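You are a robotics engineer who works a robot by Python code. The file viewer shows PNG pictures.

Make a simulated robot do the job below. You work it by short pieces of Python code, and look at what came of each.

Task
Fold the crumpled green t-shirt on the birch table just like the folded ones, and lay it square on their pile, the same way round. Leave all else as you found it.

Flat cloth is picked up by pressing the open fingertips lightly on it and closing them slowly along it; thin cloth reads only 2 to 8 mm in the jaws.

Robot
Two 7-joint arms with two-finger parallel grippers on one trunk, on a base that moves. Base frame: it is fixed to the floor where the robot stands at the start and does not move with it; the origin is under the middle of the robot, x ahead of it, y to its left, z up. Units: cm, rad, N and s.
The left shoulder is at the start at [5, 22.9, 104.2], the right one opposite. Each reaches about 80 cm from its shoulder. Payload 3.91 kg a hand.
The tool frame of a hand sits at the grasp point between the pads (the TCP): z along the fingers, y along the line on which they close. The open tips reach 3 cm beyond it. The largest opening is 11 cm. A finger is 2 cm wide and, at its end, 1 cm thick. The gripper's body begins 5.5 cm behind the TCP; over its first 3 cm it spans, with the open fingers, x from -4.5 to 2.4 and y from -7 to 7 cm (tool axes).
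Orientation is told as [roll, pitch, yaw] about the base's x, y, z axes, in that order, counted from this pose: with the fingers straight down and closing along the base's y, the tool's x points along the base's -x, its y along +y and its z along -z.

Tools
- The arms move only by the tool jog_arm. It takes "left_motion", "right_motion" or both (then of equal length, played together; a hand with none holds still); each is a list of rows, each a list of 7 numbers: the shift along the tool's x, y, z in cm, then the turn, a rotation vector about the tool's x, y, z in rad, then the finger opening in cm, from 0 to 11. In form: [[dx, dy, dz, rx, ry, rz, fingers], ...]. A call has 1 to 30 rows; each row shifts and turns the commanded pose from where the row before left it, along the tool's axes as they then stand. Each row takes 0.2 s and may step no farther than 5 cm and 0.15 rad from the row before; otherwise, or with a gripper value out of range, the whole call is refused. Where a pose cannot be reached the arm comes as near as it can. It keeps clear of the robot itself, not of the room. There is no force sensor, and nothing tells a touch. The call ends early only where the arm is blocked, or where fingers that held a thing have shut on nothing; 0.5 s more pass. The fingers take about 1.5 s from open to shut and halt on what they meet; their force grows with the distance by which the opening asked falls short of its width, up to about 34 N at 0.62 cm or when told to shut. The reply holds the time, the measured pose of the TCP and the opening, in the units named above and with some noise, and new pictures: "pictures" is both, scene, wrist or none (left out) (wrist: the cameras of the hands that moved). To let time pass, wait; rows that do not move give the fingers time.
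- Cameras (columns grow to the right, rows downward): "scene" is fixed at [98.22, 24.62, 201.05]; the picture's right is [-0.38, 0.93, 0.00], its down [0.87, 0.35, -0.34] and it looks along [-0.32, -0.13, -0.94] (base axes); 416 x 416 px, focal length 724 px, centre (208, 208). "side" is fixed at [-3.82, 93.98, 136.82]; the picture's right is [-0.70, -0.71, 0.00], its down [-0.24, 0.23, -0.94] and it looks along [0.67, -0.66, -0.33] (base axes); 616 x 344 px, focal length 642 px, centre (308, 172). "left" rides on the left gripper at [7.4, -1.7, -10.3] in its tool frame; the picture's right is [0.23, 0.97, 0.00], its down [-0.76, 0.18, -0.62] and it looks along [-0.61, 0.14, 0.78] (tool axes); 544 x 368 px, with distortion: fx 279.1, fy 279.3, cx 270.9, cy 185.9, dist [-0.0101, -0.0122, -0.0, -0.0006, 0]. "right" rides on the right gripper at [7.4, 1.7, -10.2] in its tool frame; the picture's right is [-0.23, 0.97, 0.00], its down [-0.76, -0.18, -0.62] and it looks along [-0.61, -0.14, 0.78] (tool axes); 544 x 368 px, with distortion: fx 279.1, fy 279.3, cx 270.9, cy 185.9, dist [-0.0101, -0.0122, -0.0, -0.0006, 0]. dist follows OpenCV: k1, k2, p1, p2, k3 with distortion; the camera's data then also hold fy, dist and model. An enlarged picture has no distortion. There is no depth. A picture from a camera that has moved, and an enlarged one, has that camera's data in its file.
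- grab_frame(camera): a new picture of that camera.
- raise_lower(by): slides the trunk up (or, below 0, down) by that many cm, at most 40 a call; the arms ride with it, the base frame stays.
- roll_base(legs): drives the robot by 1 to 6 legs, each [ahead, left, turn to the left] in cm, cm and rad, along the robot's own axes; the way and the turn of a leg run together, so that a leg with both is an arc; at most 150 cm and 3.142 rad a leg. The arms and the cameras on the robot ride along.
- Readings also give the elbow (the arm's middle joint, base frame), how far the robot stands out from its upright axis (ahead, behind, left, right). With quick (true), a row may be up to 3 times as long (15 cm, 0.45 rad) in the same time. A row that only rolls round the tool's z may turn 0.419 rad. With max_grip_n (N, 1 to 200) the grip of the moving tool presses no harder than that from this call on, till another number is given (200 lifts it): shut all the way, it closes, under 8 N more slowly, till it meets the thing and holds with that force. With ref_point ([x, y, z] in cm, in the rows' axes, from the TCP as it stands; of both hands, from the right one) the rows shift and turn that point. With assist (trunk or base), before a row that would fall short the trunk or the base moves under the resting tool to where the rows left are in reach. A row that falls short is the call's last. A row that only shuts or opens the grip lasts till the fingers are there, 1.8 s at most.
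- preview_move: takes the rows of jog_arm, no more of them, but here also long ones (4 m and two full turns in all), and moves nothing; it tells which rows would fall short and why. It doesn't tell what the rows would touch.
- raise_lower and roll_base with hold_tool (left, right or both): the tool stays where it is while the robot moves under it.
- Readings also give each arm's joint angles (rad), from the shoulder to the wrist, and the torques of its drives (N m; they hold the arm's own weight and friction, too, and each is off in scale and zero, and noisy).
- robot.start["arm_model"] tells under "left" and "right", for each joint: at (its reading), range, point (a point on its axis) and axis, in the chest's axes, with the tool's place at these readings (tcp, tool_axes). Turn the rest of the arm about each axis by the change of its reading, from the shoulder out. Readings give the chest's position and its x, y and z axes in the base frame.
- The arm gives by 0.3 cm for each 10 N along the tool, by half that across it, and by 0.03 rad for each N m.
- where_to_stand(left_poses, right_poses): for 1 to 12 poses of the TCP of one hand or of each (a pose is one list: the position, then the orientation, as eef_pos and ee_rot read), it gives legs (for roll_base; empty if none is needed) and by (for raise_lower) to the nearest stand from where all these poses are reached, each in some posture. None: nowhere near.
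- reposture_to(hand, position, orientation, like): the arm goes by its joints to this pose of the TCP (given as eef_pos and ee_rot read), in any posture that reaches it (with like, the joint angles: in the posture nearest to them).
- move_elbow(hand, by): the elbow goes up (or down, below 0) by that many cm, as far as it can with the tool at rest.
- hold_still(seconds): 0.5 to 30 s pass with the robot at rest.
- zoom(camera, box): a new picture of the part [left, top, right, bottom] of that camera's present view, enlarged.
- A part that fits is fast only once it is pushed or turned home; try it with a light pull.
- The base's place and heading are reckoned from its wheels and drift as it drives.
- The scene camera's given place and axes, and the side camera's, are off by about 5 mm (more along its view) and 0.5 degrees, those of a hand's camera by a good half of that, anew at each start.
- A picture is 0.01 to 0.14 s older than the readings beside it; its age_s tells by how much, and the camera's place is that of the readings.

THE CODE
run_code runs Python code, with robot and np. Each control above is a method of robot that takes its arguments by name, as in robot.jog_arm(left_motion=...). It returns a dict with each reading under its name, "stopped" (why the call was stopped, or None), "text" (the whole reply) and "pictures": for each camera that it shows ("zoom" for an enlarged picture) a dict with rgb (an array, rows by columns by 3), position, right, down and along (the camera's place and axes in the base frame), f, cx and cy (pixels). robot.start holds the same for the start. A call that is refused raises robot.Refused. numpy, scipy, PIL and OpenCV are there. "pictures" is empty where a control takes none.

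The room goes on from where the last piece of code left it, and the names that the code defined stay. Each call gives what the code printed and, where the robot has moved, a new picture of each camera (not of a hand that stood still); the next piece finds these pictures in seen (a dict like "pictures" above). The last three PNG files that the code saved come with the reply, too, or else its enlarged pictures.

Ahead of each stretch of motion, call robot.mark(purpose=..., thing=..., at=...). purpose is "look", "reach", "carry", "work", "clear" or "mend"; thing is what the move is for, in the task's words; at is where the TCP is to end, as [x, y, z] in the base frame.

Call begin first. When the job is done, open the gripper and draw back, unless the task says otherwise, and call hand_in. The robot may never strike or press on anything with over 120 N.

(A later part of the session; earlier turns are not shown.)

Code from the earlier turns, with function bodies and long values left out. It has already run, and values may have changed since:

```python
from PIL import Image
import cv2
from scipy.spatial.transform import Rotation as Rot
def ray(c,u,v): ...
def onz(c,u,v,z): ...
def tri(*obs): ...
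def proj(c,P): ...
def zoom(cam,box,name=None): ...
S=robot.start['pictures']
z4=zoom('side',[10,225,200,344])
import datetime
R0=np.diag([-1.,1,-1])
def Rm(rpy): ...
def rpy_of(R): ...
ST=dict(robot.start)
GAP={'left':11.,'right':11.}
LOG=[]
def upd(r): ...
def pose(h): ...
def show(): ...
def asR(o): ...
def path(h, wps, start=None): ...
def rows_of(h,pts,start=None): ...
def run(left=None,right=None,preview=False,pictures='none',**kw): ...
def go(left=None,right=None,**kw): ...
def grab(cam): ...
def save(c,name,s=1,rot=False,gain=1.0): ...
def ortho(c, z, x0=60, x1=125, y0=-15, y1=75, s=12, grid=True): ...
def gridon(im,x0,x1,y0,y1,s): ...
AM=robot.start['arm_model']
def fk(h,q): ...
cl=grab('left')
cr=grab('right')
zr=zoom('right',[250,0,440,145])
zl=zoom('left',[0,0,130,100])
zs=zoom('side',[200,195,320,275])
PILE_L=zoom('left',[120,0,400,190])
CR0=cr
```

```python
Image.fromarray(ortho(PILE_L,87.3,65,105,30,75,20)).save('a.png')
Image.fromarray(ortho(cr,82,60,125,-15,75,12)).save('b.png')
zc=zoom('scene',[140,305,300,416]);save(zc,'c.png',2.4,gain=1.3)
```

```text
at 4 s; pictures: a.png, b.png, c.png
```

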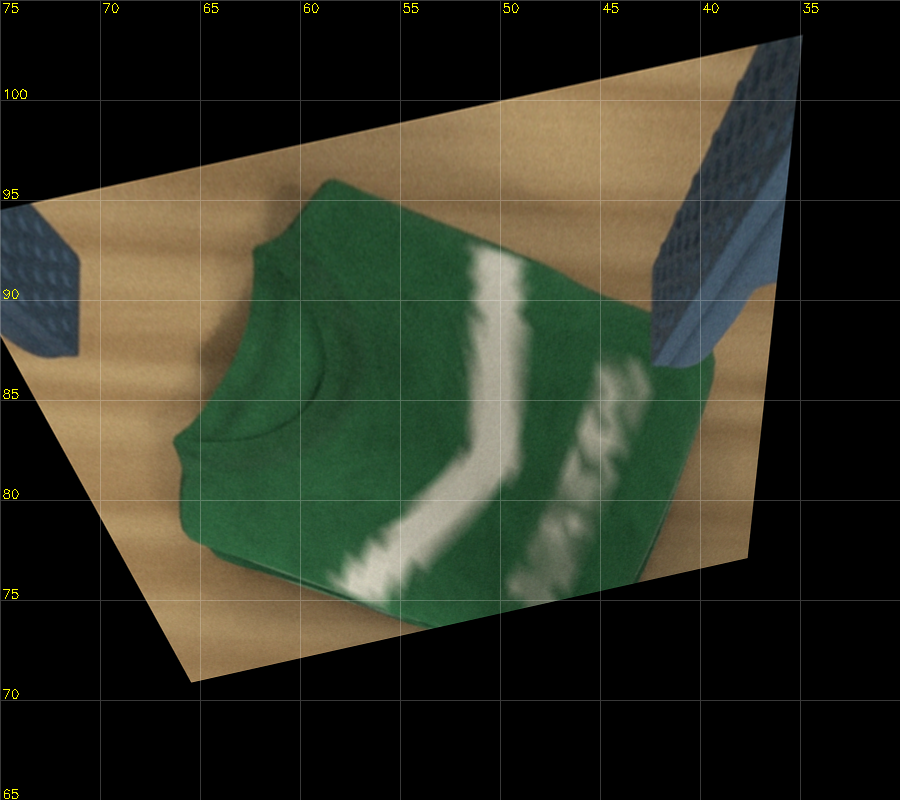

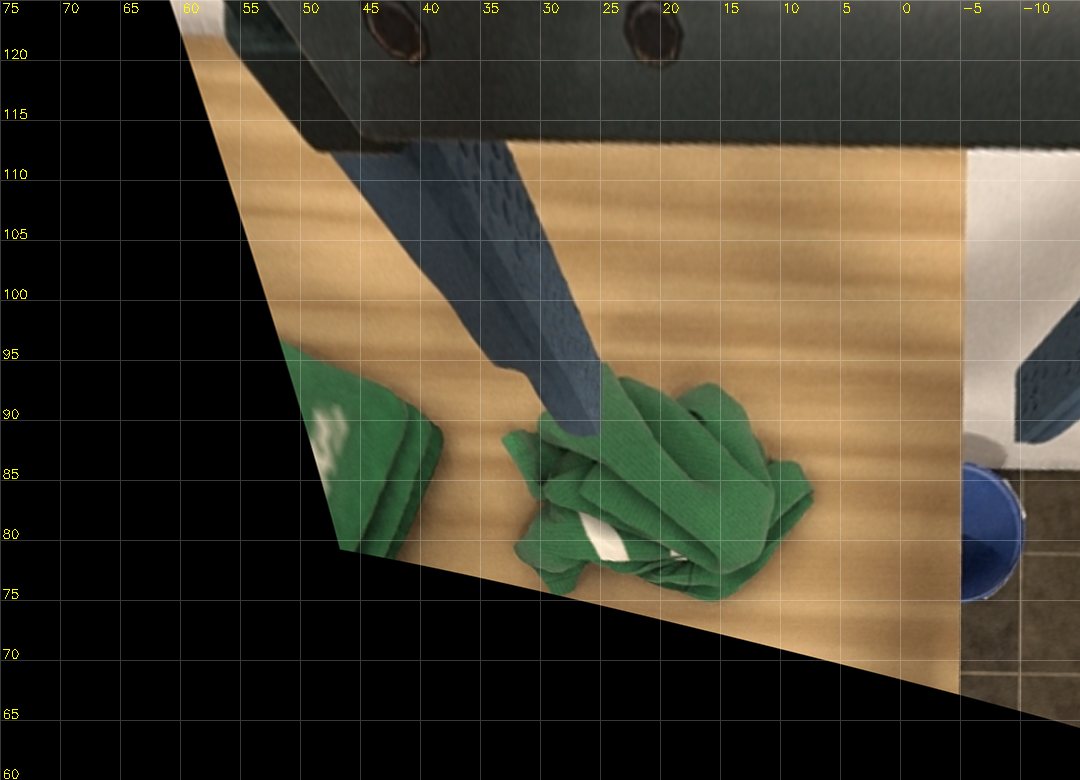

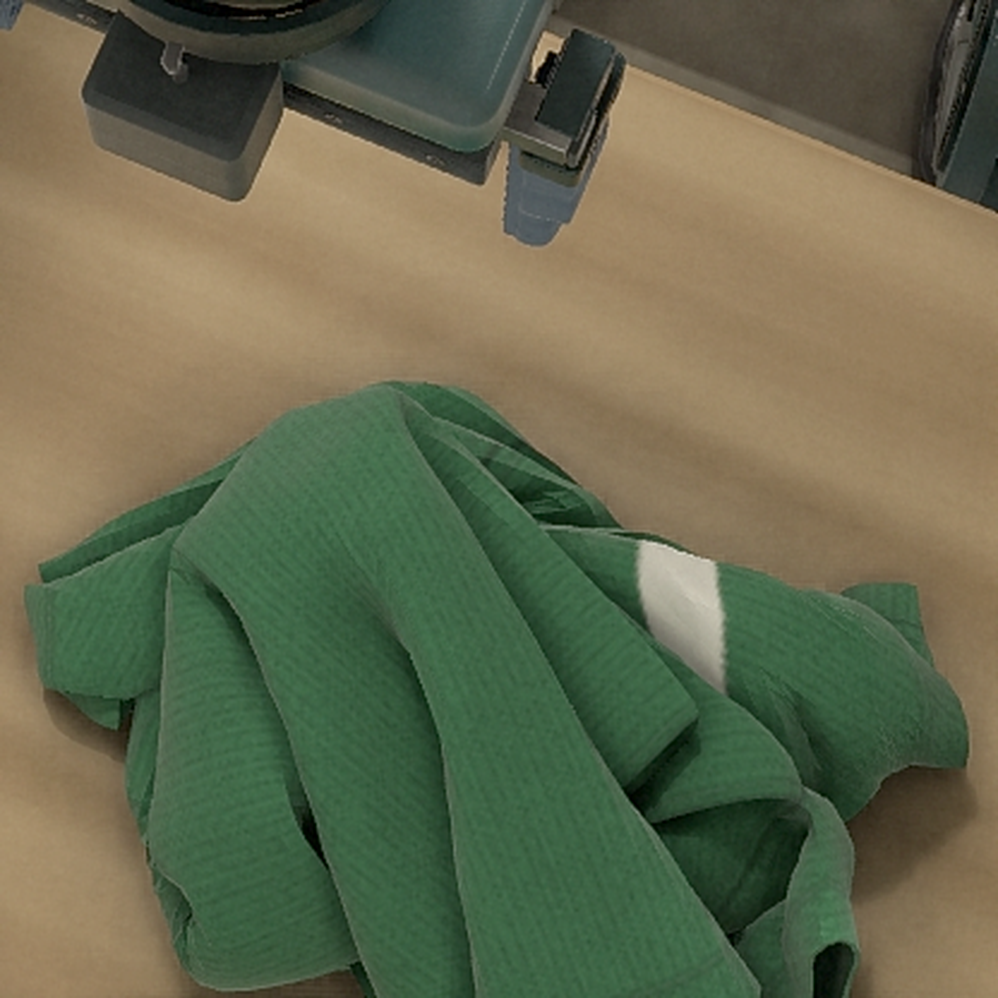

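```python
def px(c,u,v,s=1,rot=False):
    h,w=c['rgb'].shape[:2];u/=s;v/=s
    return (c,w-u,h-v) if rot else (c,u,v)
A=lambda u,v:px(zr,u,v,2.2,True);B=lambda u,v:px(zl,u,v,2,True);C=lambda u,v:px(zs,u,v,2);D=lambda u,v:px(zc,u,v,2.4)
print('loop top open',tri(B(635,275),C(228,207)),tri(B(635,275),D(835,942)))
print('loop top inner',tri(B(725,595),C(408,337)),tri(B(725,595),A(250,412)))
print('loop low',tri(B(293,268),C(140,498)),tri(B(293,268),A(122,305)))
print('loop low2',tri(B(380,215),C(140,425)))
print('hem corner',tri(B(805,20),A(450,32)),tri(B(805,20),C(262,148)))
print('collar tip',tri(A(132,660),C(342,572)),tri(A(132,660),D(968,765)))
print('fold pt',tri(A(368,405),D(697,718)),tri(A(368,405),C(500,180)))
print('right tip',tri(A(1102,258),D(40,568)))
print('stripe',tri(A(545,597),C(745,372)),tri(A(545,597),D(640,543)))
z=zoom('side',[200,212,245,262]);save(z,'a.png',1.6,gain=1.7)
z=zoom('side',[222,228,267,273]);save(z,'b.png',1.6,gain=1.7)
z=zoom('left',[25,0,110,95]);save(z,'c.png',2,rot=True,gain=1.5)
```

```text
loop top open (array([83.85, 31.21, 90.26]), [0.0, 0.0]) (array([85.23, 29.94, 87.87]), [0.54, 0.54])
loop top inner (array([80.32, 29.38, 87.8 ]), [0.05, 0.05]) (array([81.82, 28.1 , 86.34]), [1.07, 1.07])
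loop low (array([85.35, 32.77, 83.51]), [0.04, 0.04]) (array([86.42, 32.48, 83.65]), [1.07, 1.07])
loop low2 (array([86.25, 31.87, 84.69]), [0.2, 0.2])
hem corner (array([91.88, 23.57, 85.59]), [0.57, 0.57]) (array([89.75, 25.96, 88.26]), [0.01, 0.01])
collar tip (array([79.28, 31.77, 83.45]), [0.3, 0.3]) (array([79.51, 32.23, 81.82]), [0.05, 0.05])
fold pt (array([81.95, 25.15, 87.54]), [0.1, 0.1]) (array([81.82, 24.9 , 89.31]), [0.57, 0.57])
right tip (array([83.81,  7.35, 80.5 ]), [0.37, 0.37])
stripe (array([77.76, 22.  , 85.38]), [0.18, 0.18]) (array([77.87, 22.22, 84.17]), [0.09, 0.09])
at 4 s; pictures: a.png, b.png, c.png
```

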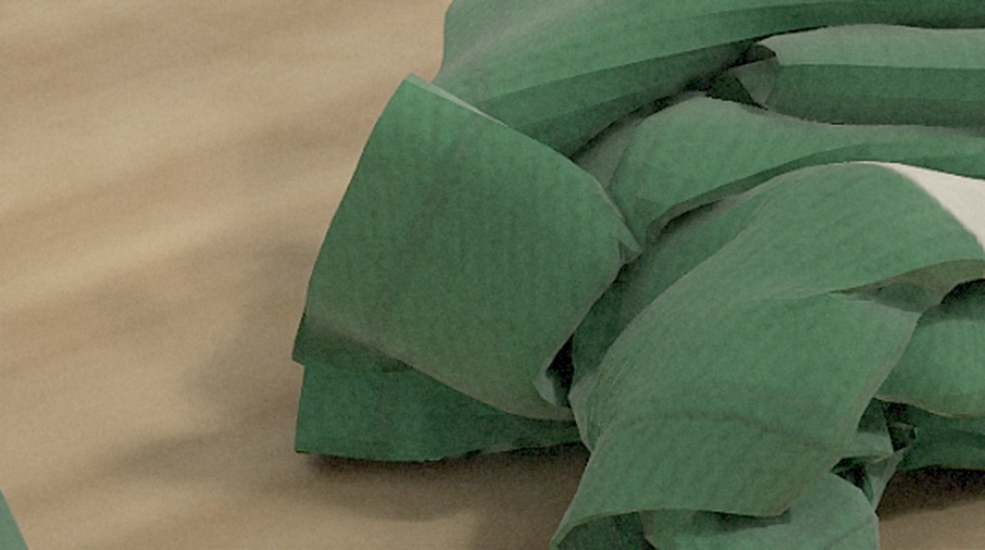

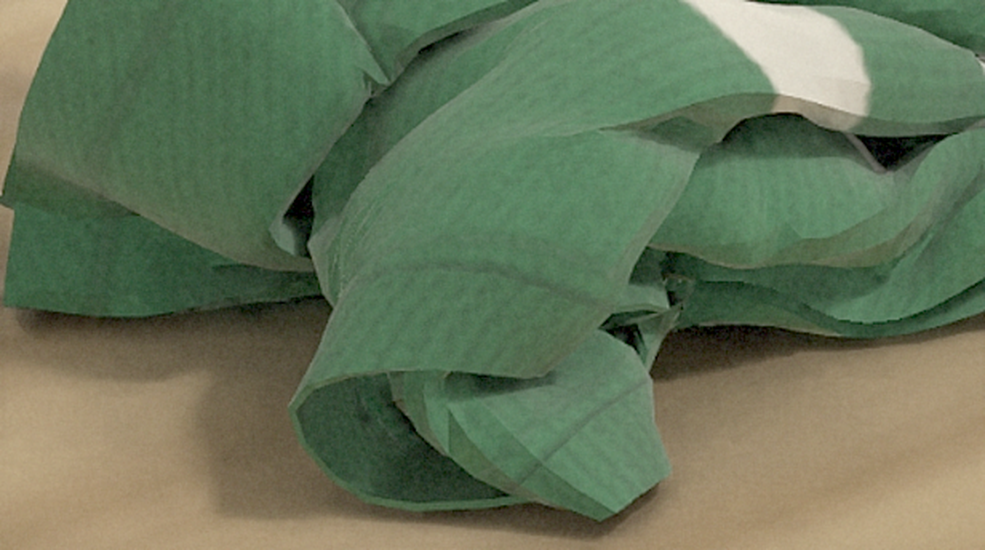

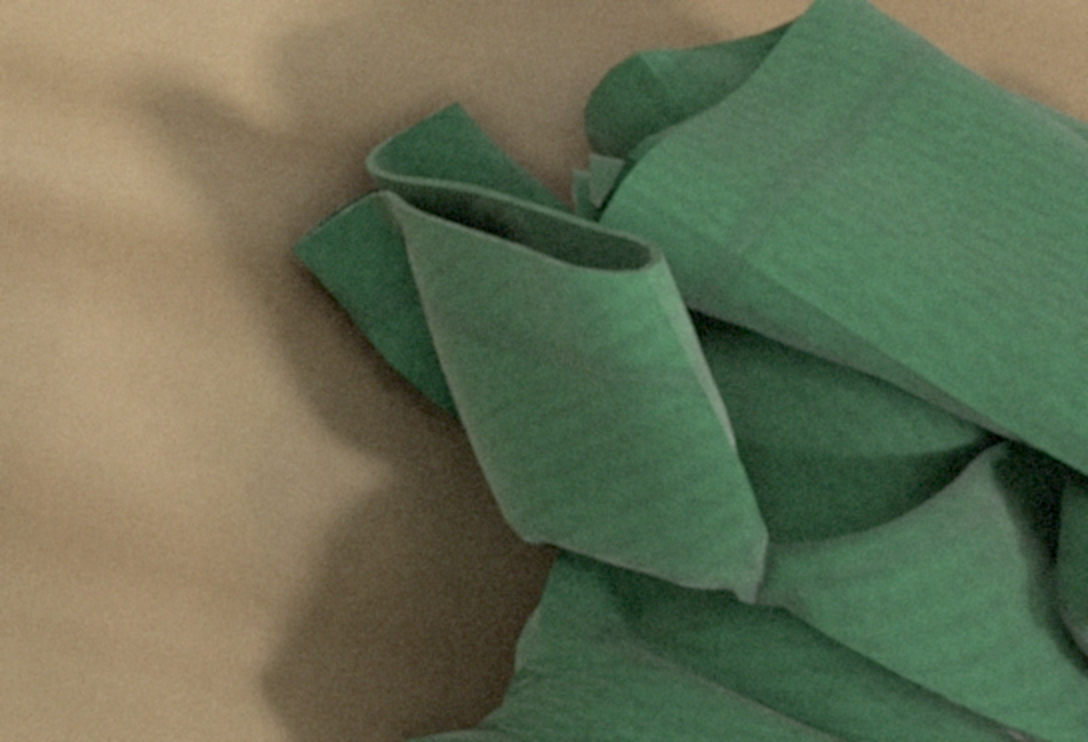

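```python
def tips(h):
    p,R=pose(h);g=ST[h+'_finger_gap']/2
    return np.array([p+R@np.array([x,s*(g+y),3]) for s in(-1,1) for x,y in((-1,0),(1,0),(1,1),(-1,1))])
def overlay(c,P,name,s=2,gain=1.3):
    im=cv2.resize((255*(c['rgb']/255.)**(1/gain)).astype(np.uint8),None,fx=s,fy=s,interpolation=cv2.INTER_CUBIC)
    for u,v in proj(c,P): cv2.circle(im,(int(u*s),int(v*s)),3,(255,0,0),-1)
    Image.fromarray(im).save(name)
za=zoom('scene',[115,210,255,310]);overlay(za,tips('right'),'a.png')
zb=zoom('side',[270,30,380,100]);overlay(zb,tips('right'),'b.png')
zd=zoom('side',[30,110,160,183]);overlay(zd,tips('left'),'c.png')
```

```text
at 4 s; pictures: a.png, b.png, c.png
```

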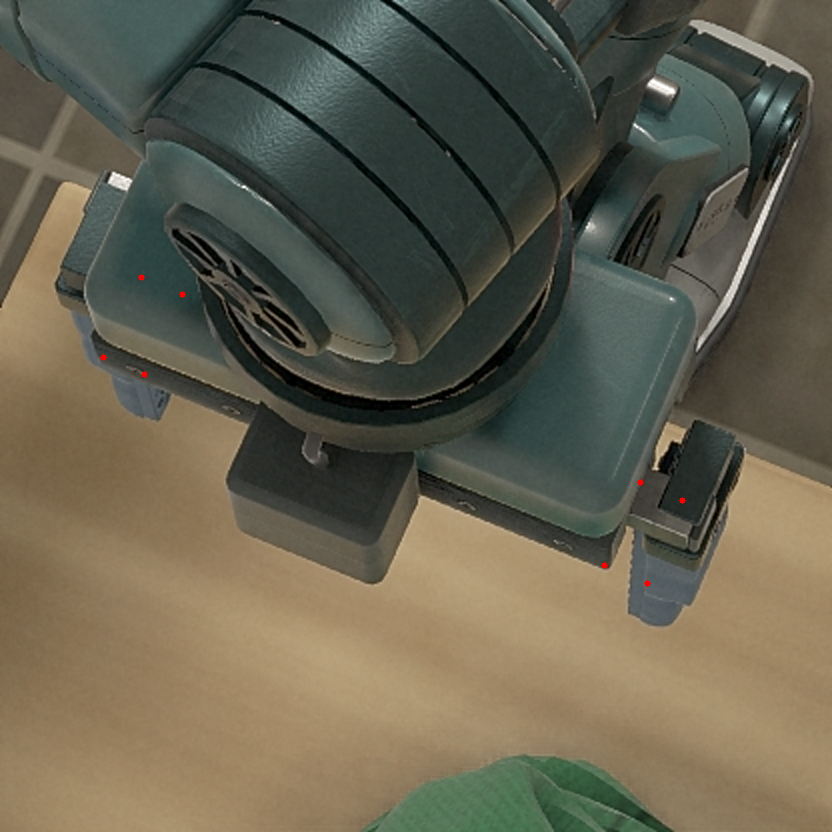

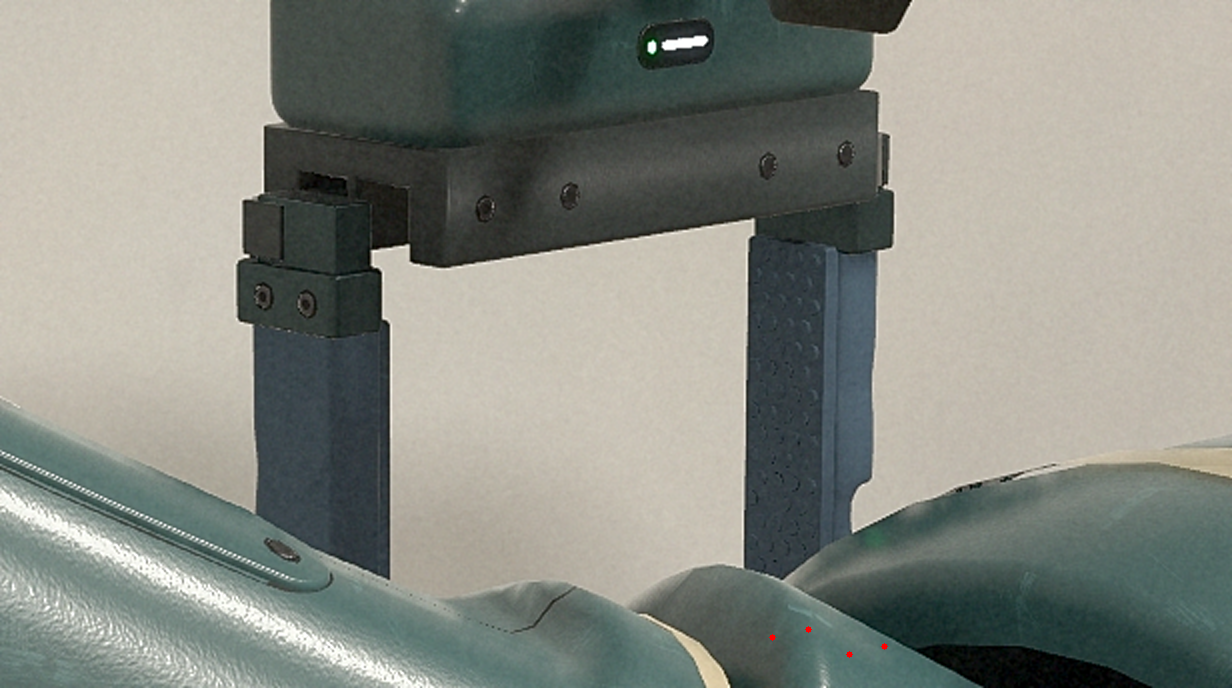

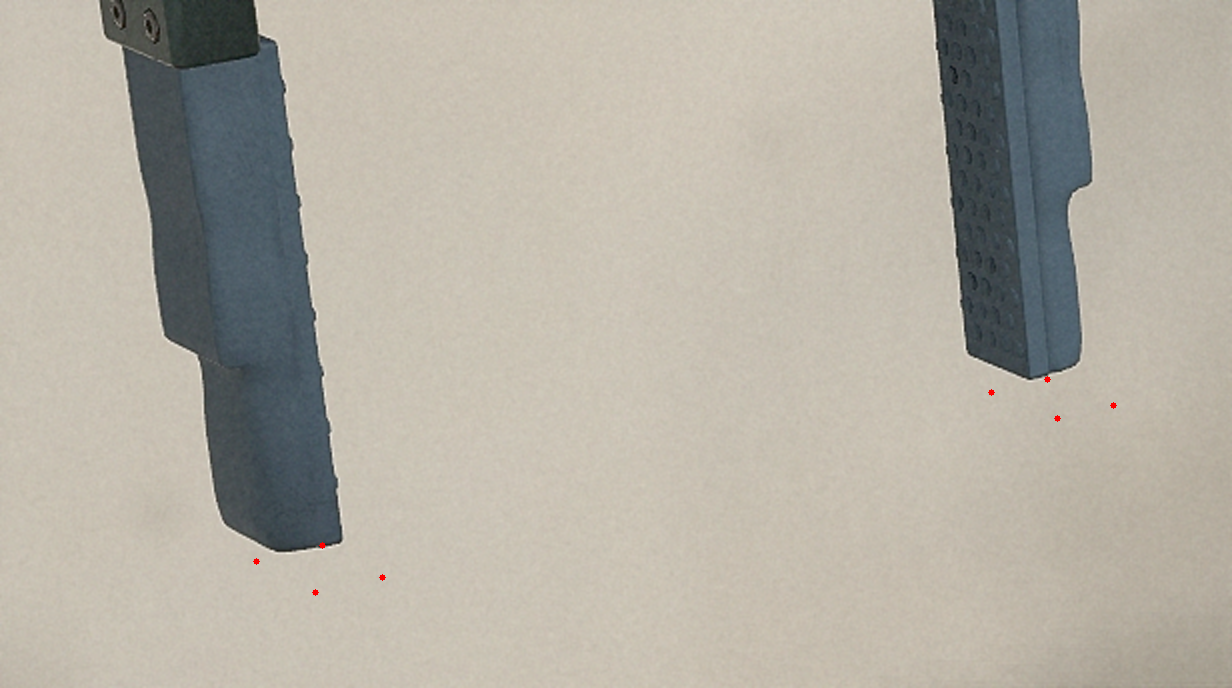

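```python
OFF={'scene':np.array([-1.0,-0.1,0]),'side':np.array([-1.0,-0.1,-0.35])}
_zoom=zoom;_grab=grab
def fix(c,cam):
    c=dict(c)
    if cam in OFF: c['position']=np.array(c['position'])+OFF[cam]
    return c
def zoom(cam,box,name=None): return fix(_zoom(cam,box,name),cam)
def grab(cam): return fix(_grab(cam),cam)
robot.mark(purpose='reach',thing='sleeve of the crumpled green t-shirt',at=[83,30.5,97])
go(right=[([83,30.5,98],[0,0,0.35],6.5,9)])
show()
cr=grab('right');save(cr,'a.png',2,rot=True,gain=1.2)
```

```text
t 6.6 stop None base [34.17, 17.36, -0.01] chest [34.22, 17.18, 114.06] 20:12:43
left [78.9, 53.65, 110.69] [0.005, 0.009, -0.009] gap 10.98 q [-0.565, 2.189, 0.675, 1.632, 2.08, -1.564, 0.422] el [51.11, 64.49, 129.21]
right [83.06, 30.56, 97.91] [0.002, 0.007, 0.349] gap 6.5 q [1.712, -0.284, -1.717, 0.846, -1.339, 1.527, -2.384] el [68.1, 4.6, 117.9]
at 7 s; pictures: scene, right, side, a.png
```

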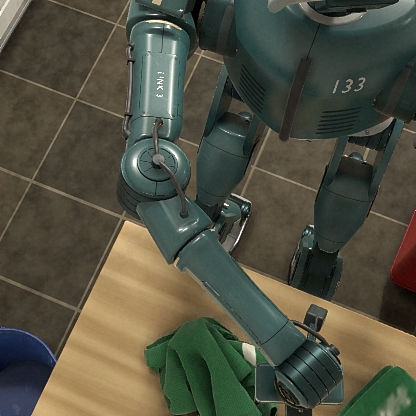

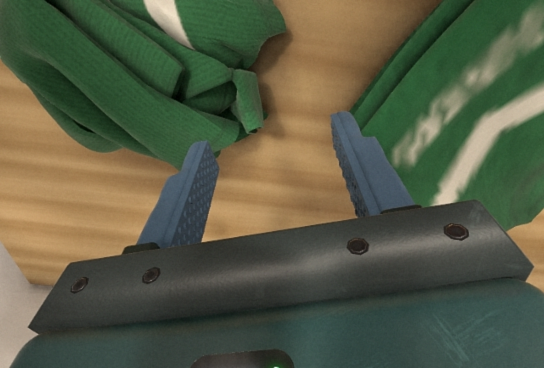

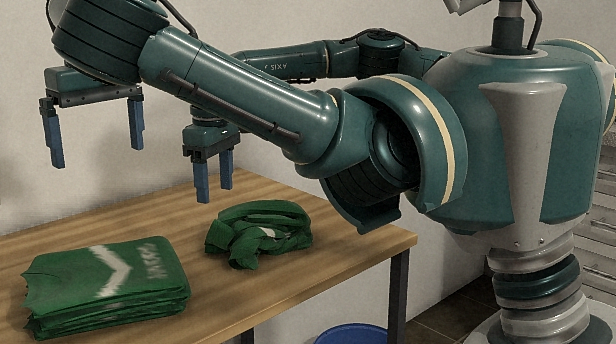

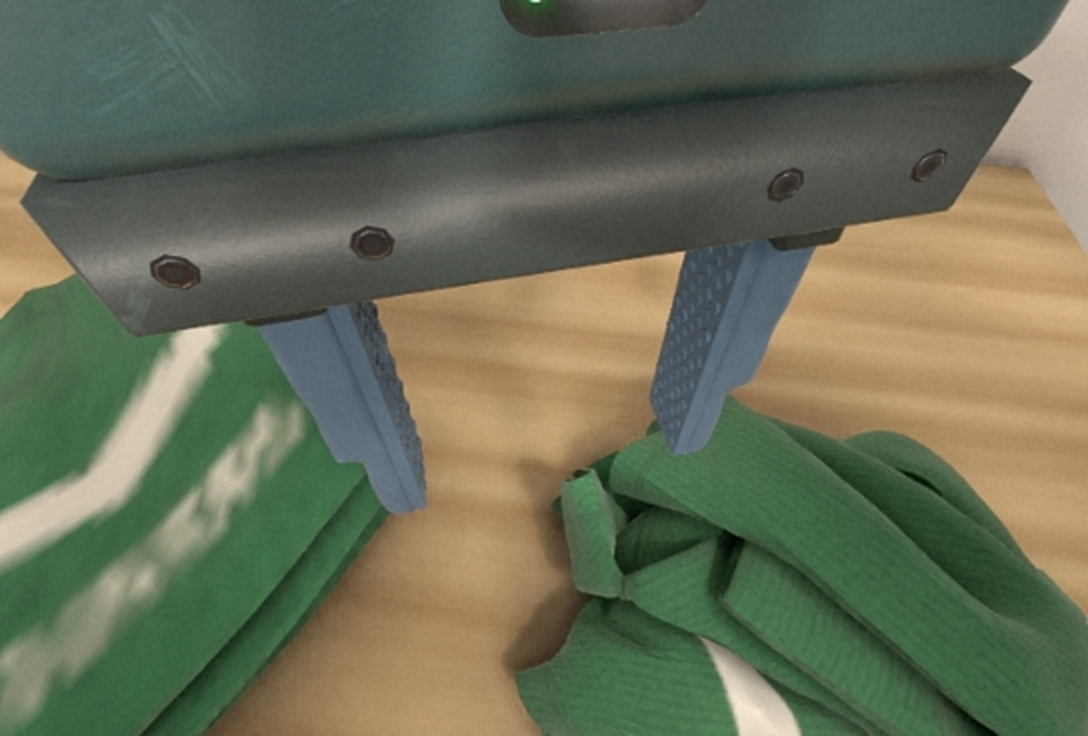

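```python
z7=zoom('right',[190,50,300,150]);save(z7,'a.png',2,rot=True,gain=1.4)
CR1=cr
# plane sweep on the wood grain
def sweep(c1,c2,box,zs):
    out=[]
    for z in zs:
        a=cv2.cvtColor(ortho(c1,z,*box,s=8,grid=False),cv2.COLOR_RGB2GRAY).astype(float);b=cv2.cvtColor(ortho(c2,z,*box,s=8,grid=False),cv2.COLOR_RGB2GRAY).astype(float)
        f=lambda x:cv2.GaussianBlur(x,(0,0),2)-cv2.GaussianBlur(x,(0,0),12)
        a=f(a);b=f(b);out.append(round(float(np.corrcoef(a.ravel(),b.ravel())[0,1]),2))
    return list(zip(np.round(zs,1),out))
print(sweep(CR0,CR1,(96,110,0,14),np.arange(79,85,.5)))
E=lambda u,v:px(CR1,u,v,2,True);F=lambda u,v:px(CR0,u,v,2,True)
print('collar tip',tri(E(516,675),A(130,660)))
print('fold pt',tri(E(721,600),A(368,405)))
print('inner',tri(E(621,595),A(250,412)))
print('far corner',[onz(*E(1030,168),z).round(1) for z in(81,82,83)],[onz(*F(617,262),z).round(1) for z in(81,82,83)],[onz(*F(830,735),z).round(1) for z in(81,82,83)])
zb=zoom('side',[170,140,290,220]);overlay(zb,tips('right'),'b.png')
```

```text
[(np.float64(79.0), 0.22), (np.float64(79.5), 0.32), (np.float64(80.0), 0.42), (np.float64(80.5), 0.52), (np.float64(81.0), 0.61), (np.float64(81.5), 0.57), (np.float64(82.0), 0.45), (np.float64(82.5), 0.39), (np.float64(83.0), 0.33), (np.float64(83.5), 0.29), (np.float64(84.0), 0.26), (np.float64(84.5), 0.24)]
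collar tip (array([79.15, 31.41, 83.74]), [0.18, 0.18])
fold pt (array([81.49, 24.6 , 88.97]), [0.03, 0.03])
inner (array([82.1 , 27.68, 87.51]), [0.37, 0.37])
far corner [array([123.7,  -7.3,  81. ]), array([122. ,  -5.9,  82. ]), array([120.2,  -4.6,  83. ])] [array([113.8,  -6.2,  81. ]), array([112.7,  -5.8,  82. ]), array([111.7,  -5.3,  83. ])] [array([67.2, -5.2, 81. ]), array([67.3, -4.7, 82. ]), array([67.3, -4.3, 83. ])]
at 7 s; pictures: a.png, b.png
```

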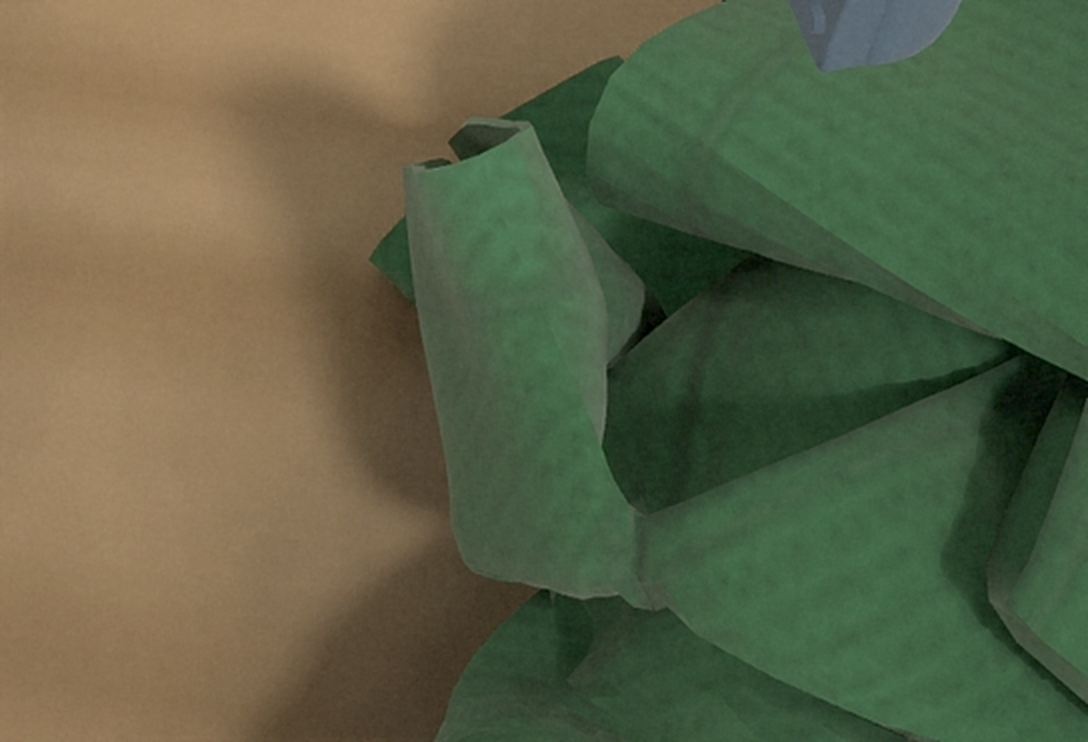

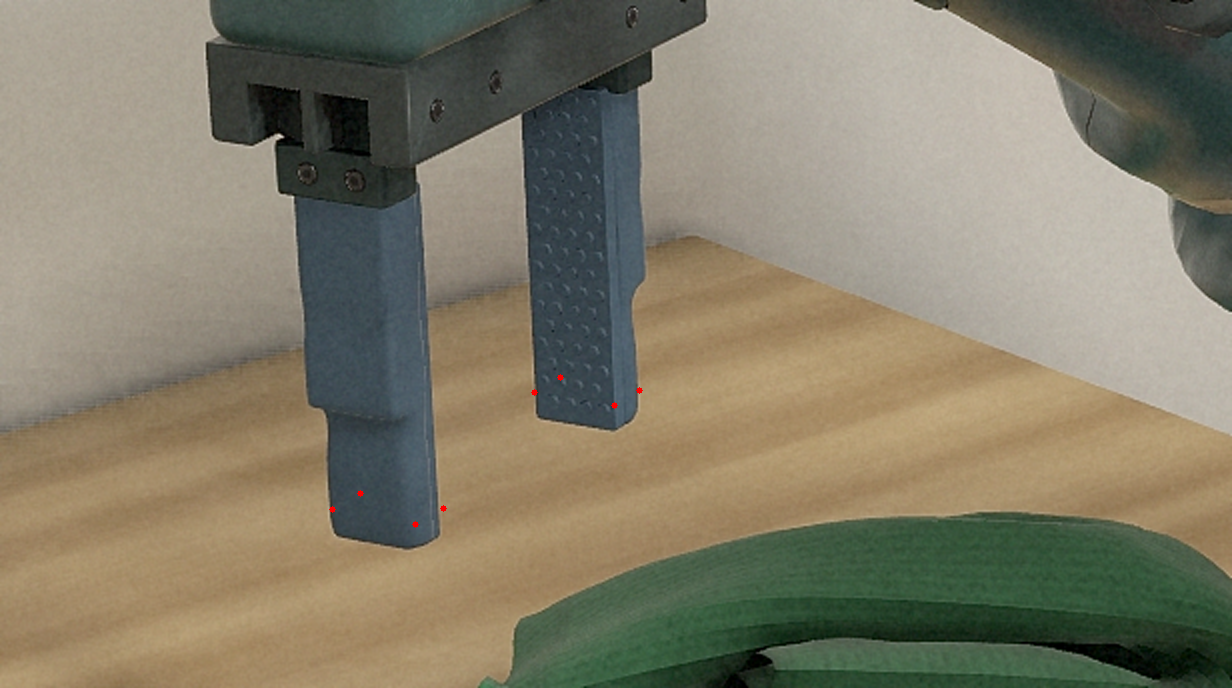

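```python
G=lambda u,v:px(z7,u,v,2,True)
print(tri(G(528,122),B(635,275)),tri(G(650,605),B(725,595)),tri(G(370,258),B(293,268)),tri(G(465,570),B(510,540)),tri(G(620,56),B(445,132)))
for n,(u,v,z) in dict(top=(528,122,88),hem=(590,150,87),gap=(690,400,85),mid=(600,350,87.5),out=(430,350,85)).items(): print(n,onz(*G(u,v),z).round(1))
def jac(h):
    q=np.array(ST[h+'_joint angles']);p0,R0_,_=fk(h,q);J=np.zeros((3,7))
    for i in range(7):
        d=q.copy();d[i]+=1e-4;J[:,i]=(fk(h,d)[0]-p0)/1e-4/100
    return np.array(ST['chest axes']).T@J
def dforce(h,t0):
    J=jac(h);return (-np.linalg.lstsq(J.T,np.array(ST[h+'_joint torques'])-np.array(t0),rcond=None)[0]).round(1)
print(ST['right_joint torques'])
go(right=[([84.2,30.0,85.6],[0,0,0.3],5.5,5)],preview=True)
```

```text
(array([85.61, 29.22, 87.83]), [0.74, 0.74]) (array([81.73, 27.32, 84.86]), [0.6, 0.6]) (array([87.13, 31.02, 80.57]), [0.67, 0.67]) (array([82.41, 29.31, 82.82]), [0.65, 0.65]) (array([90.41, 27.76, 81.13]), [0.73, 0.73])
top [86.3 29.1 88. ]
hem [86.6 28.3 87. ]
gap [84.6 26.9 85. ]
mid [84.1 28.2 87.5]
out [84.9 29.9 85. ]
[15.07, 1.62, 3.97, -1.09, -0.06, -0.19, 0.03]
every row is in reach
at 7 s; pictures: scene, side
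```

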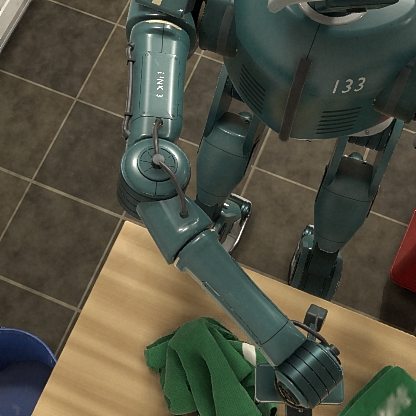

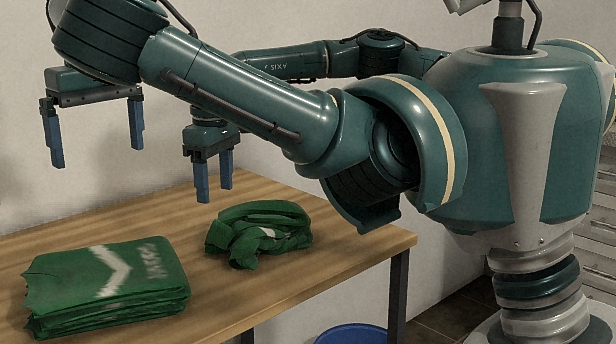

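```python
robot.mark(purpose='reach',thing='collar of the crumpled green t-shirt',at=[79,30.7,85.4])
go(right=[([79.0,30.7,90],[0,0,0.1],5,4),([79.0,30.7,86.2],None,5,3)])
t0=ST['right_joint torques'];show()
go(right=[([79.0,30.7,85.4],None,5,2)])
print(dforce('right',t0));show()
cr=grab('right');overlay(cr,tips('right'),'a.png')
zb=zoom('side',[190,205,310,285]);overlay(zb,tips('right'),'b.png')
```

```text
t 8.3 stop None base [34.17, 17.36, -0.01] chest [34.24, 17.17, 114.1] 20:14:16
left [78.89, 53.64, 110.68] [0.005, 0.009, -0.009] gap 10.98 q [-0.565, 2.187, 0.675, 1.632, 2.08, -1.564, 0.422] el [51.11, 64.49, 129.21]
right [79.1, 30.6, 86.28] [-0.002, -0.005, 0.101] gap 5.02 q [1.56, -0.251, -1.887, 1.051, -1.426, 1.295, -1.967] el [68.71, 3.48, 113.2]
[-0.3 -2.2  6.6]
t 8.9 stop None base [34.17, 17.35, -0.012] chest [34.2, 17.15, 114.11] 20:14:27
left [78.86, 53.62, 110.72] [0.005, 0.009, -0.009] gap 10.98 q [-0.567, 2.187, 0.675, 1.632, 2.08, -1.562, 0.422] el [51.1, 64.49, 129.3]
right [79.05, 30.74, 85.74] [-0.007, -0.007, 0.101] gap 5.02 q [1.548, -0.262, -1.895, 1.035, -1.433, 1.29, -1.969] el [68.5, 3.9, 112.78]
at 9 s; pictures: scene, right, side, a.png, b.png
```

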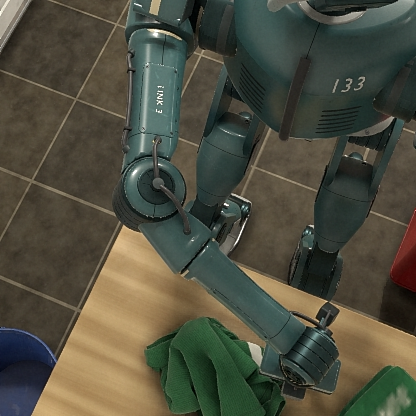

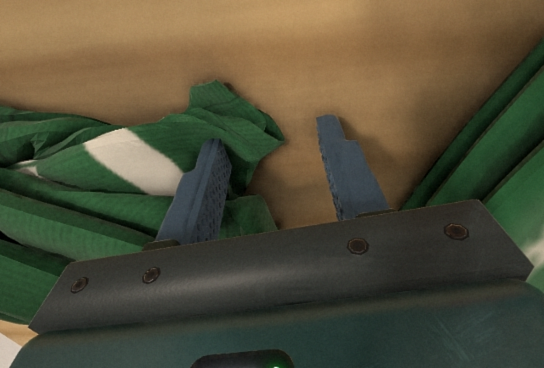

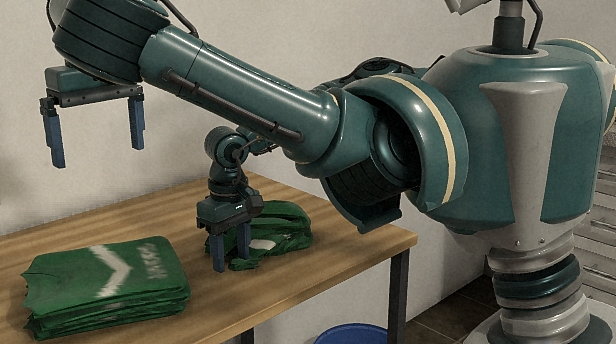

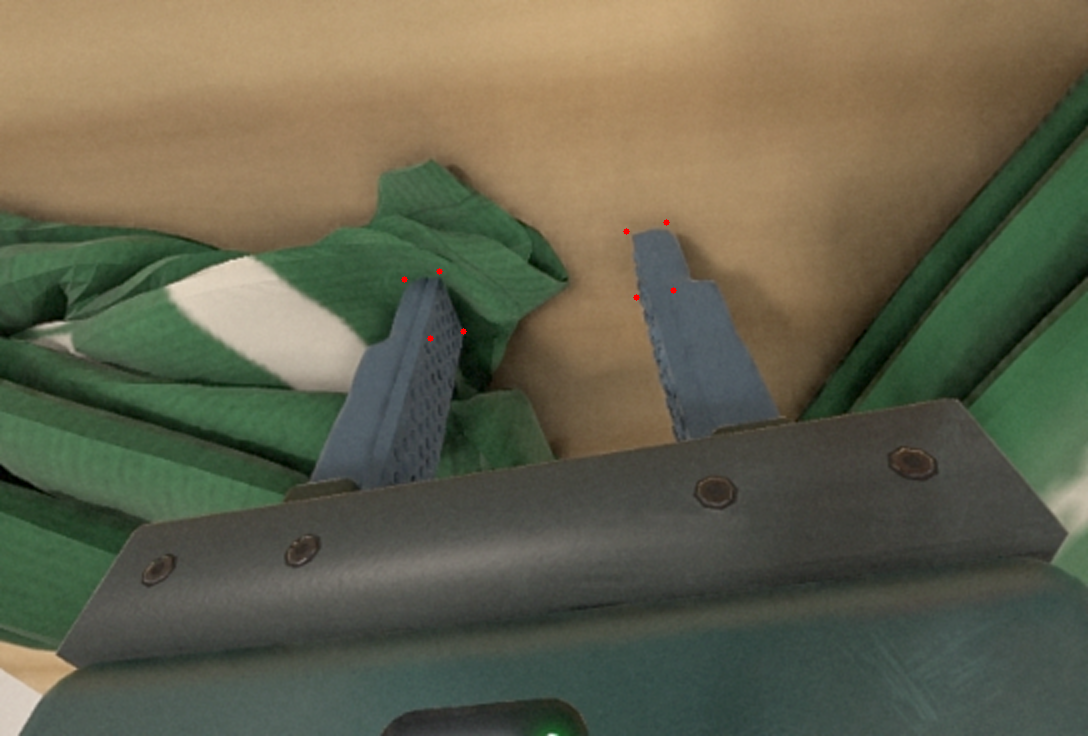

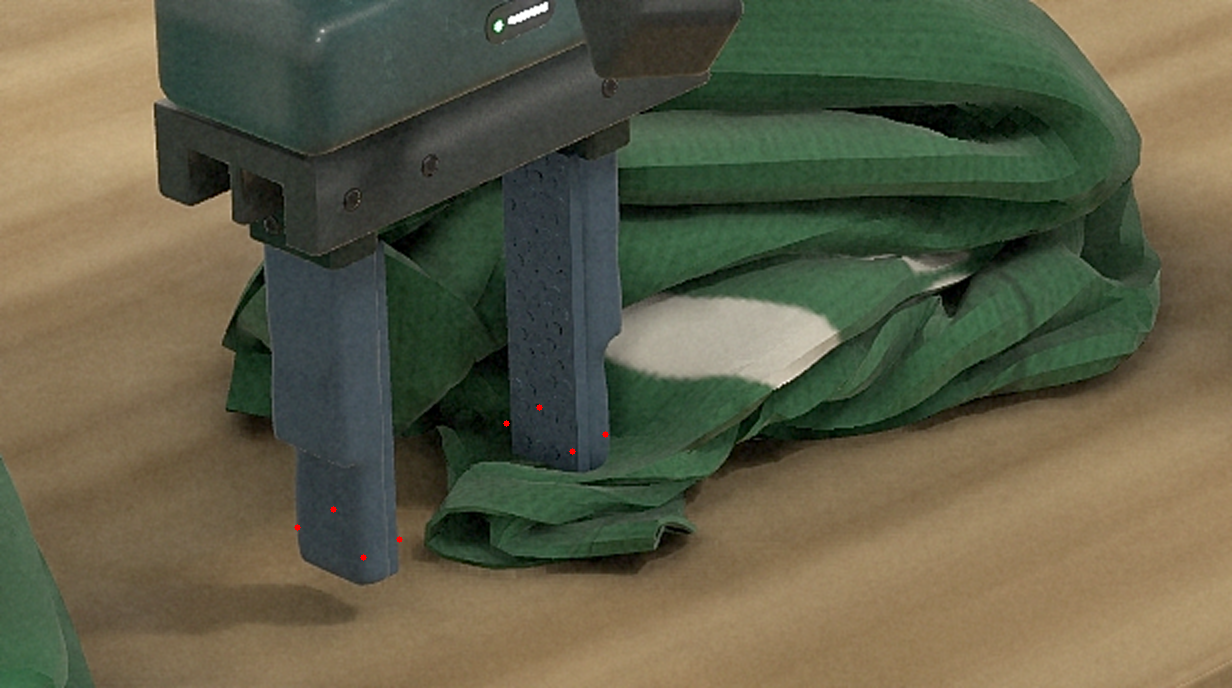

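```python
robot.mark(purpose='work',thing='crumpled green t-shirt: pinch and lift by the collar',at=[78,27,98])
go(right=[([79.0,30.2,85.45],[0,0,0.1],0,8),(None,None,0,1)])
show()
zb=zoom('side',[190,205,310,285]);save(zb,'a.png',1.5,gain=1.4)
if ST['right_finger_gap']>0.12:
    go(right=[([78.5,28,96],[0,0,0.05],0,5)]);show()
zb=zoom('side',[170,160,350,285]);save(zb,'b.png',2,gain=1.4)
```

```text
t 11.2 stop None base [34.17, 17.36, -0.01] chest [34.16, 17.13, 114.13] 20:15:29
left [78.83, 53.6, 110.74] [0.005, 0.009, -0.009] gap 10.98 q [-0.567, 2.187, 0.675, 1.632, 2.08, -1.562, 0.422] el [51.1, 64.51, 129.18]
right [79.06, 30.32, 85.59] [0.003, -0.005, 0.099] gap 0.61 q [1.548, -0.241, -1.894, 1.061, -1.435, 1.279, -1.963] el [68.8, 3.17, 112.79]
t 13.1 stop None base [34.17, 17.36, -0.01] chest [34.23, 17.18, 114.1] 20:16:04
left [78.91, 53.64, 110.7] [0.005, 0.009, -0.009] gap 10.98 q [-0.565, 2.187, 0.675, 1.632, 2.08, -1.564, 0.422] el [51.1, 64.5, 129.3]
right [78.5, 27.87, 95.47] [0.002, 0.005, 0.052] gap 0.46 q [1.731, -0.115, -1.772, 1.244, -1.34, 1.417, -1.874] el [69.3, -0.49, 118.59]
at 13 s; pictures: scene, right, side, a.png, b.png
```

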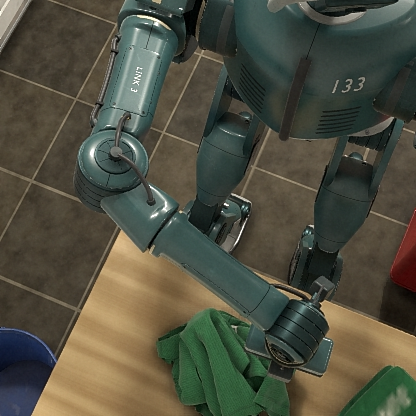

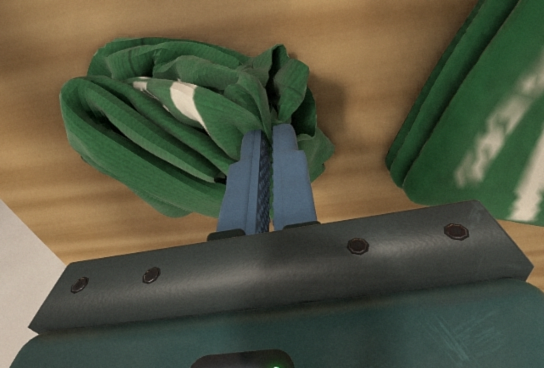

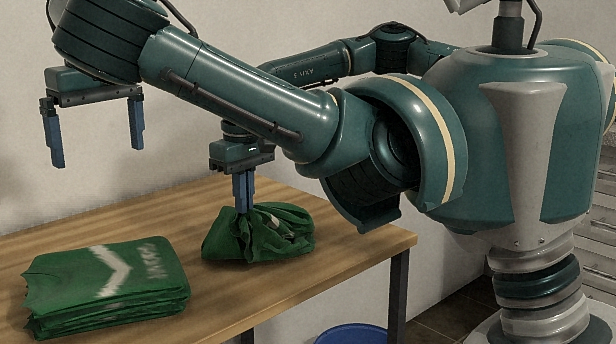

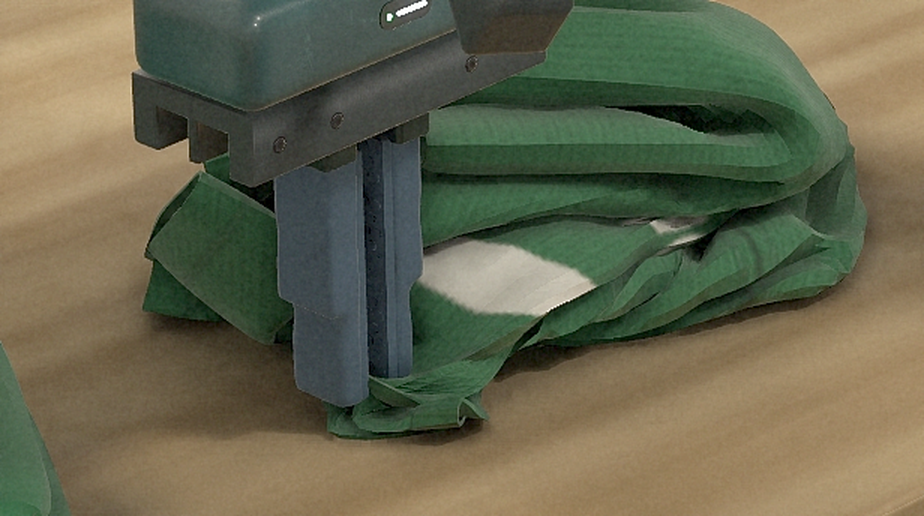

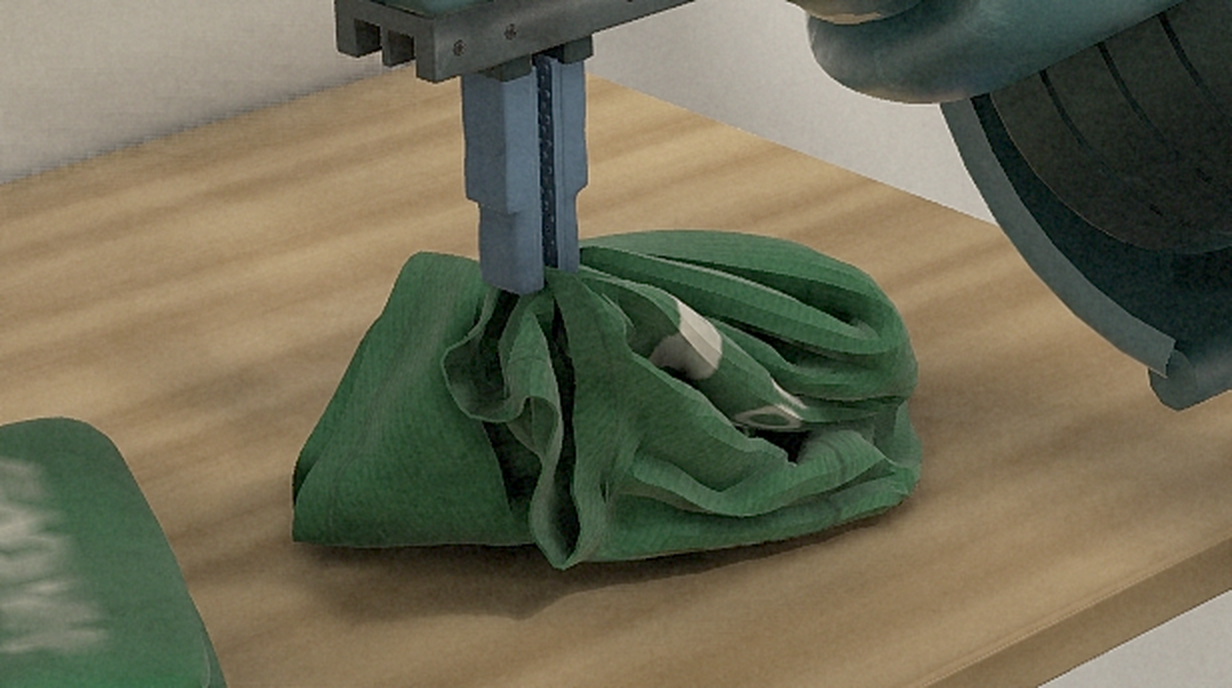

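```python
w=[([78,20,112],[0,-0.1,-0.1],0,7),([77,14,134],[0,-0.4,-0.2],0,9)]
go(right=w,preview=True)
robot.mark(purpose='work',thing='crumpled green t-shirt: let it hang out',at=[77,14,134])
go(right=w);show()
zb=zoom('side',[140,20,440,300]);save(zb,'b.png',2,gain=1.4)
cl=grab('left');save(cl,'a.png',2,rot=True)
```

```text
every row is in reach
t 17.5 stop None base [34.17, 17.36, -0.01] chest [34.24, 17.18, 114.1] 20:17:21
left [78.92, 53.65, 110.67] [0.005, 0.009, -0.009] gap 10.98 q [-0.565, 2.187, 0.675, 1.632, 2.08, -1.564, 0.422] el [51.1, 64.5, 129.19]
right [77.07, 14.07, 133.97] [-0.005, -0.396, -0.197] gap 0.42 q [2.506, 0.154, -1.656, 1.175, -1.108, 1.843, -1.927] el [57.5, -8.7, 138.91]
at 18 s; pictures: scene, right, side, b.png, a.png
```

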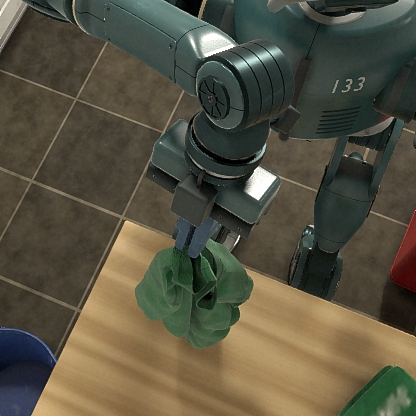

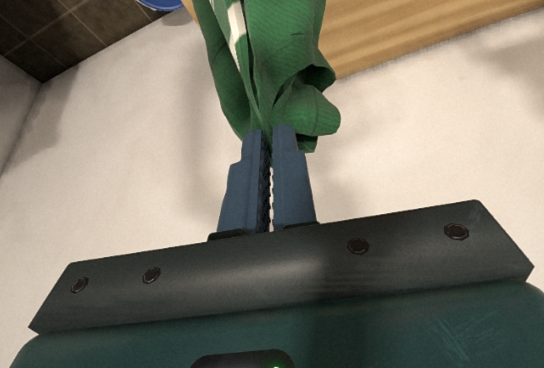

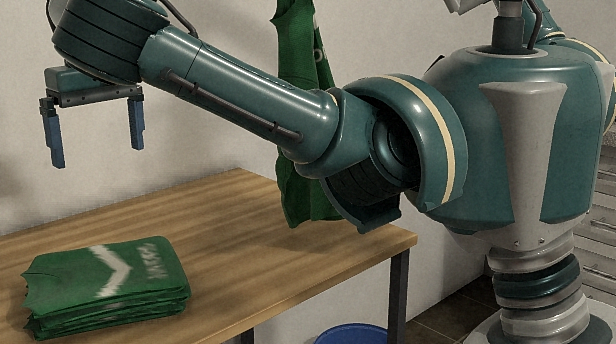

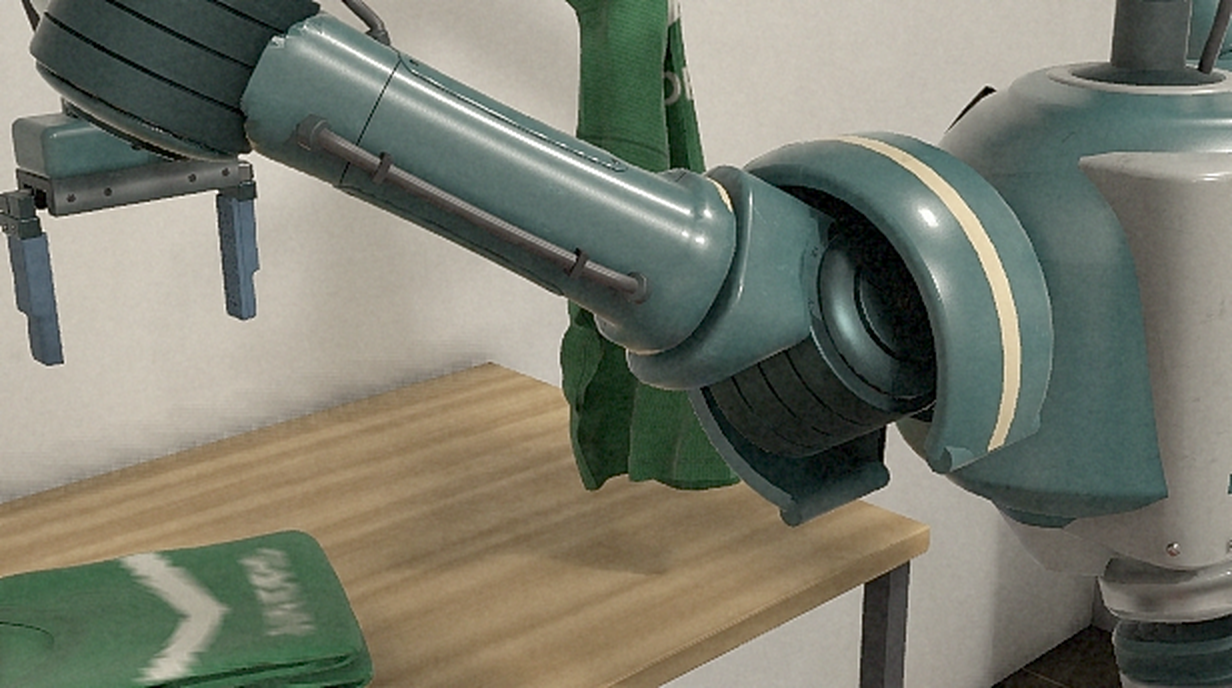

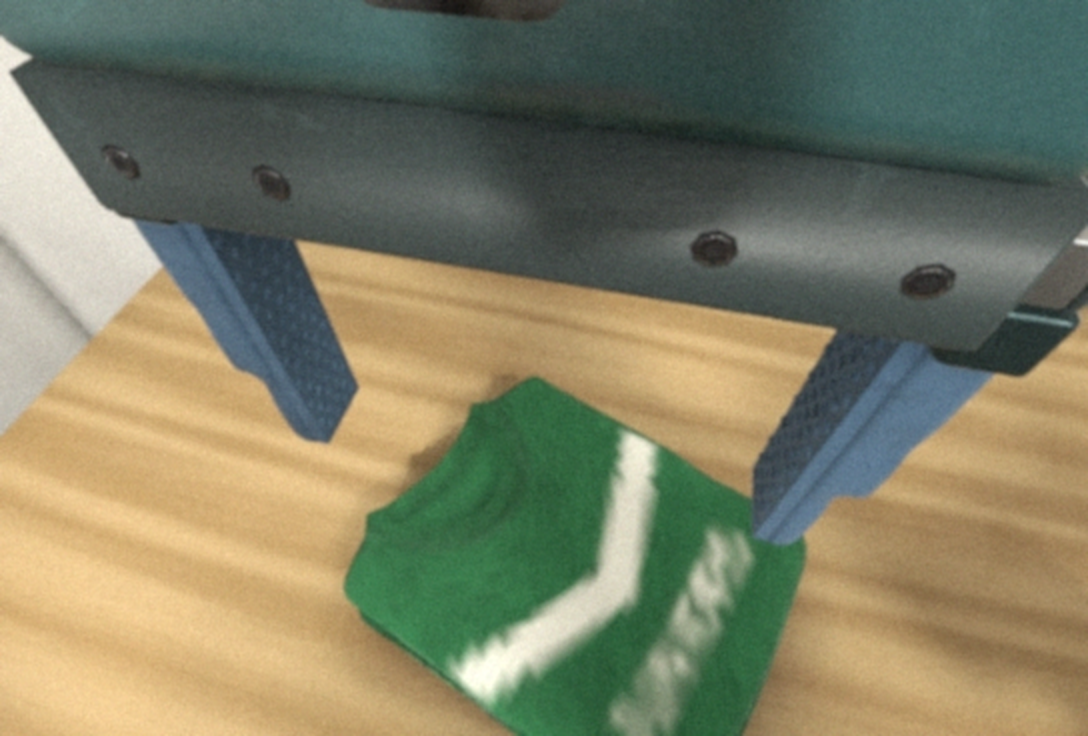

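```python
za=zoom('scene',[125,225,265,365]);save(za,'a.png',2.2,gain=1.2)
zb=zoom('right',[180,0,370,170]);save(zb,'b.png',2,rot=True,gain=1.5)
zc=zoom('side',[240,0,370,110]);save(zc,'c.png',1.8,gain=1.6)
```

```text
at 20 s; pictures: a.png, b.png, c.png
```

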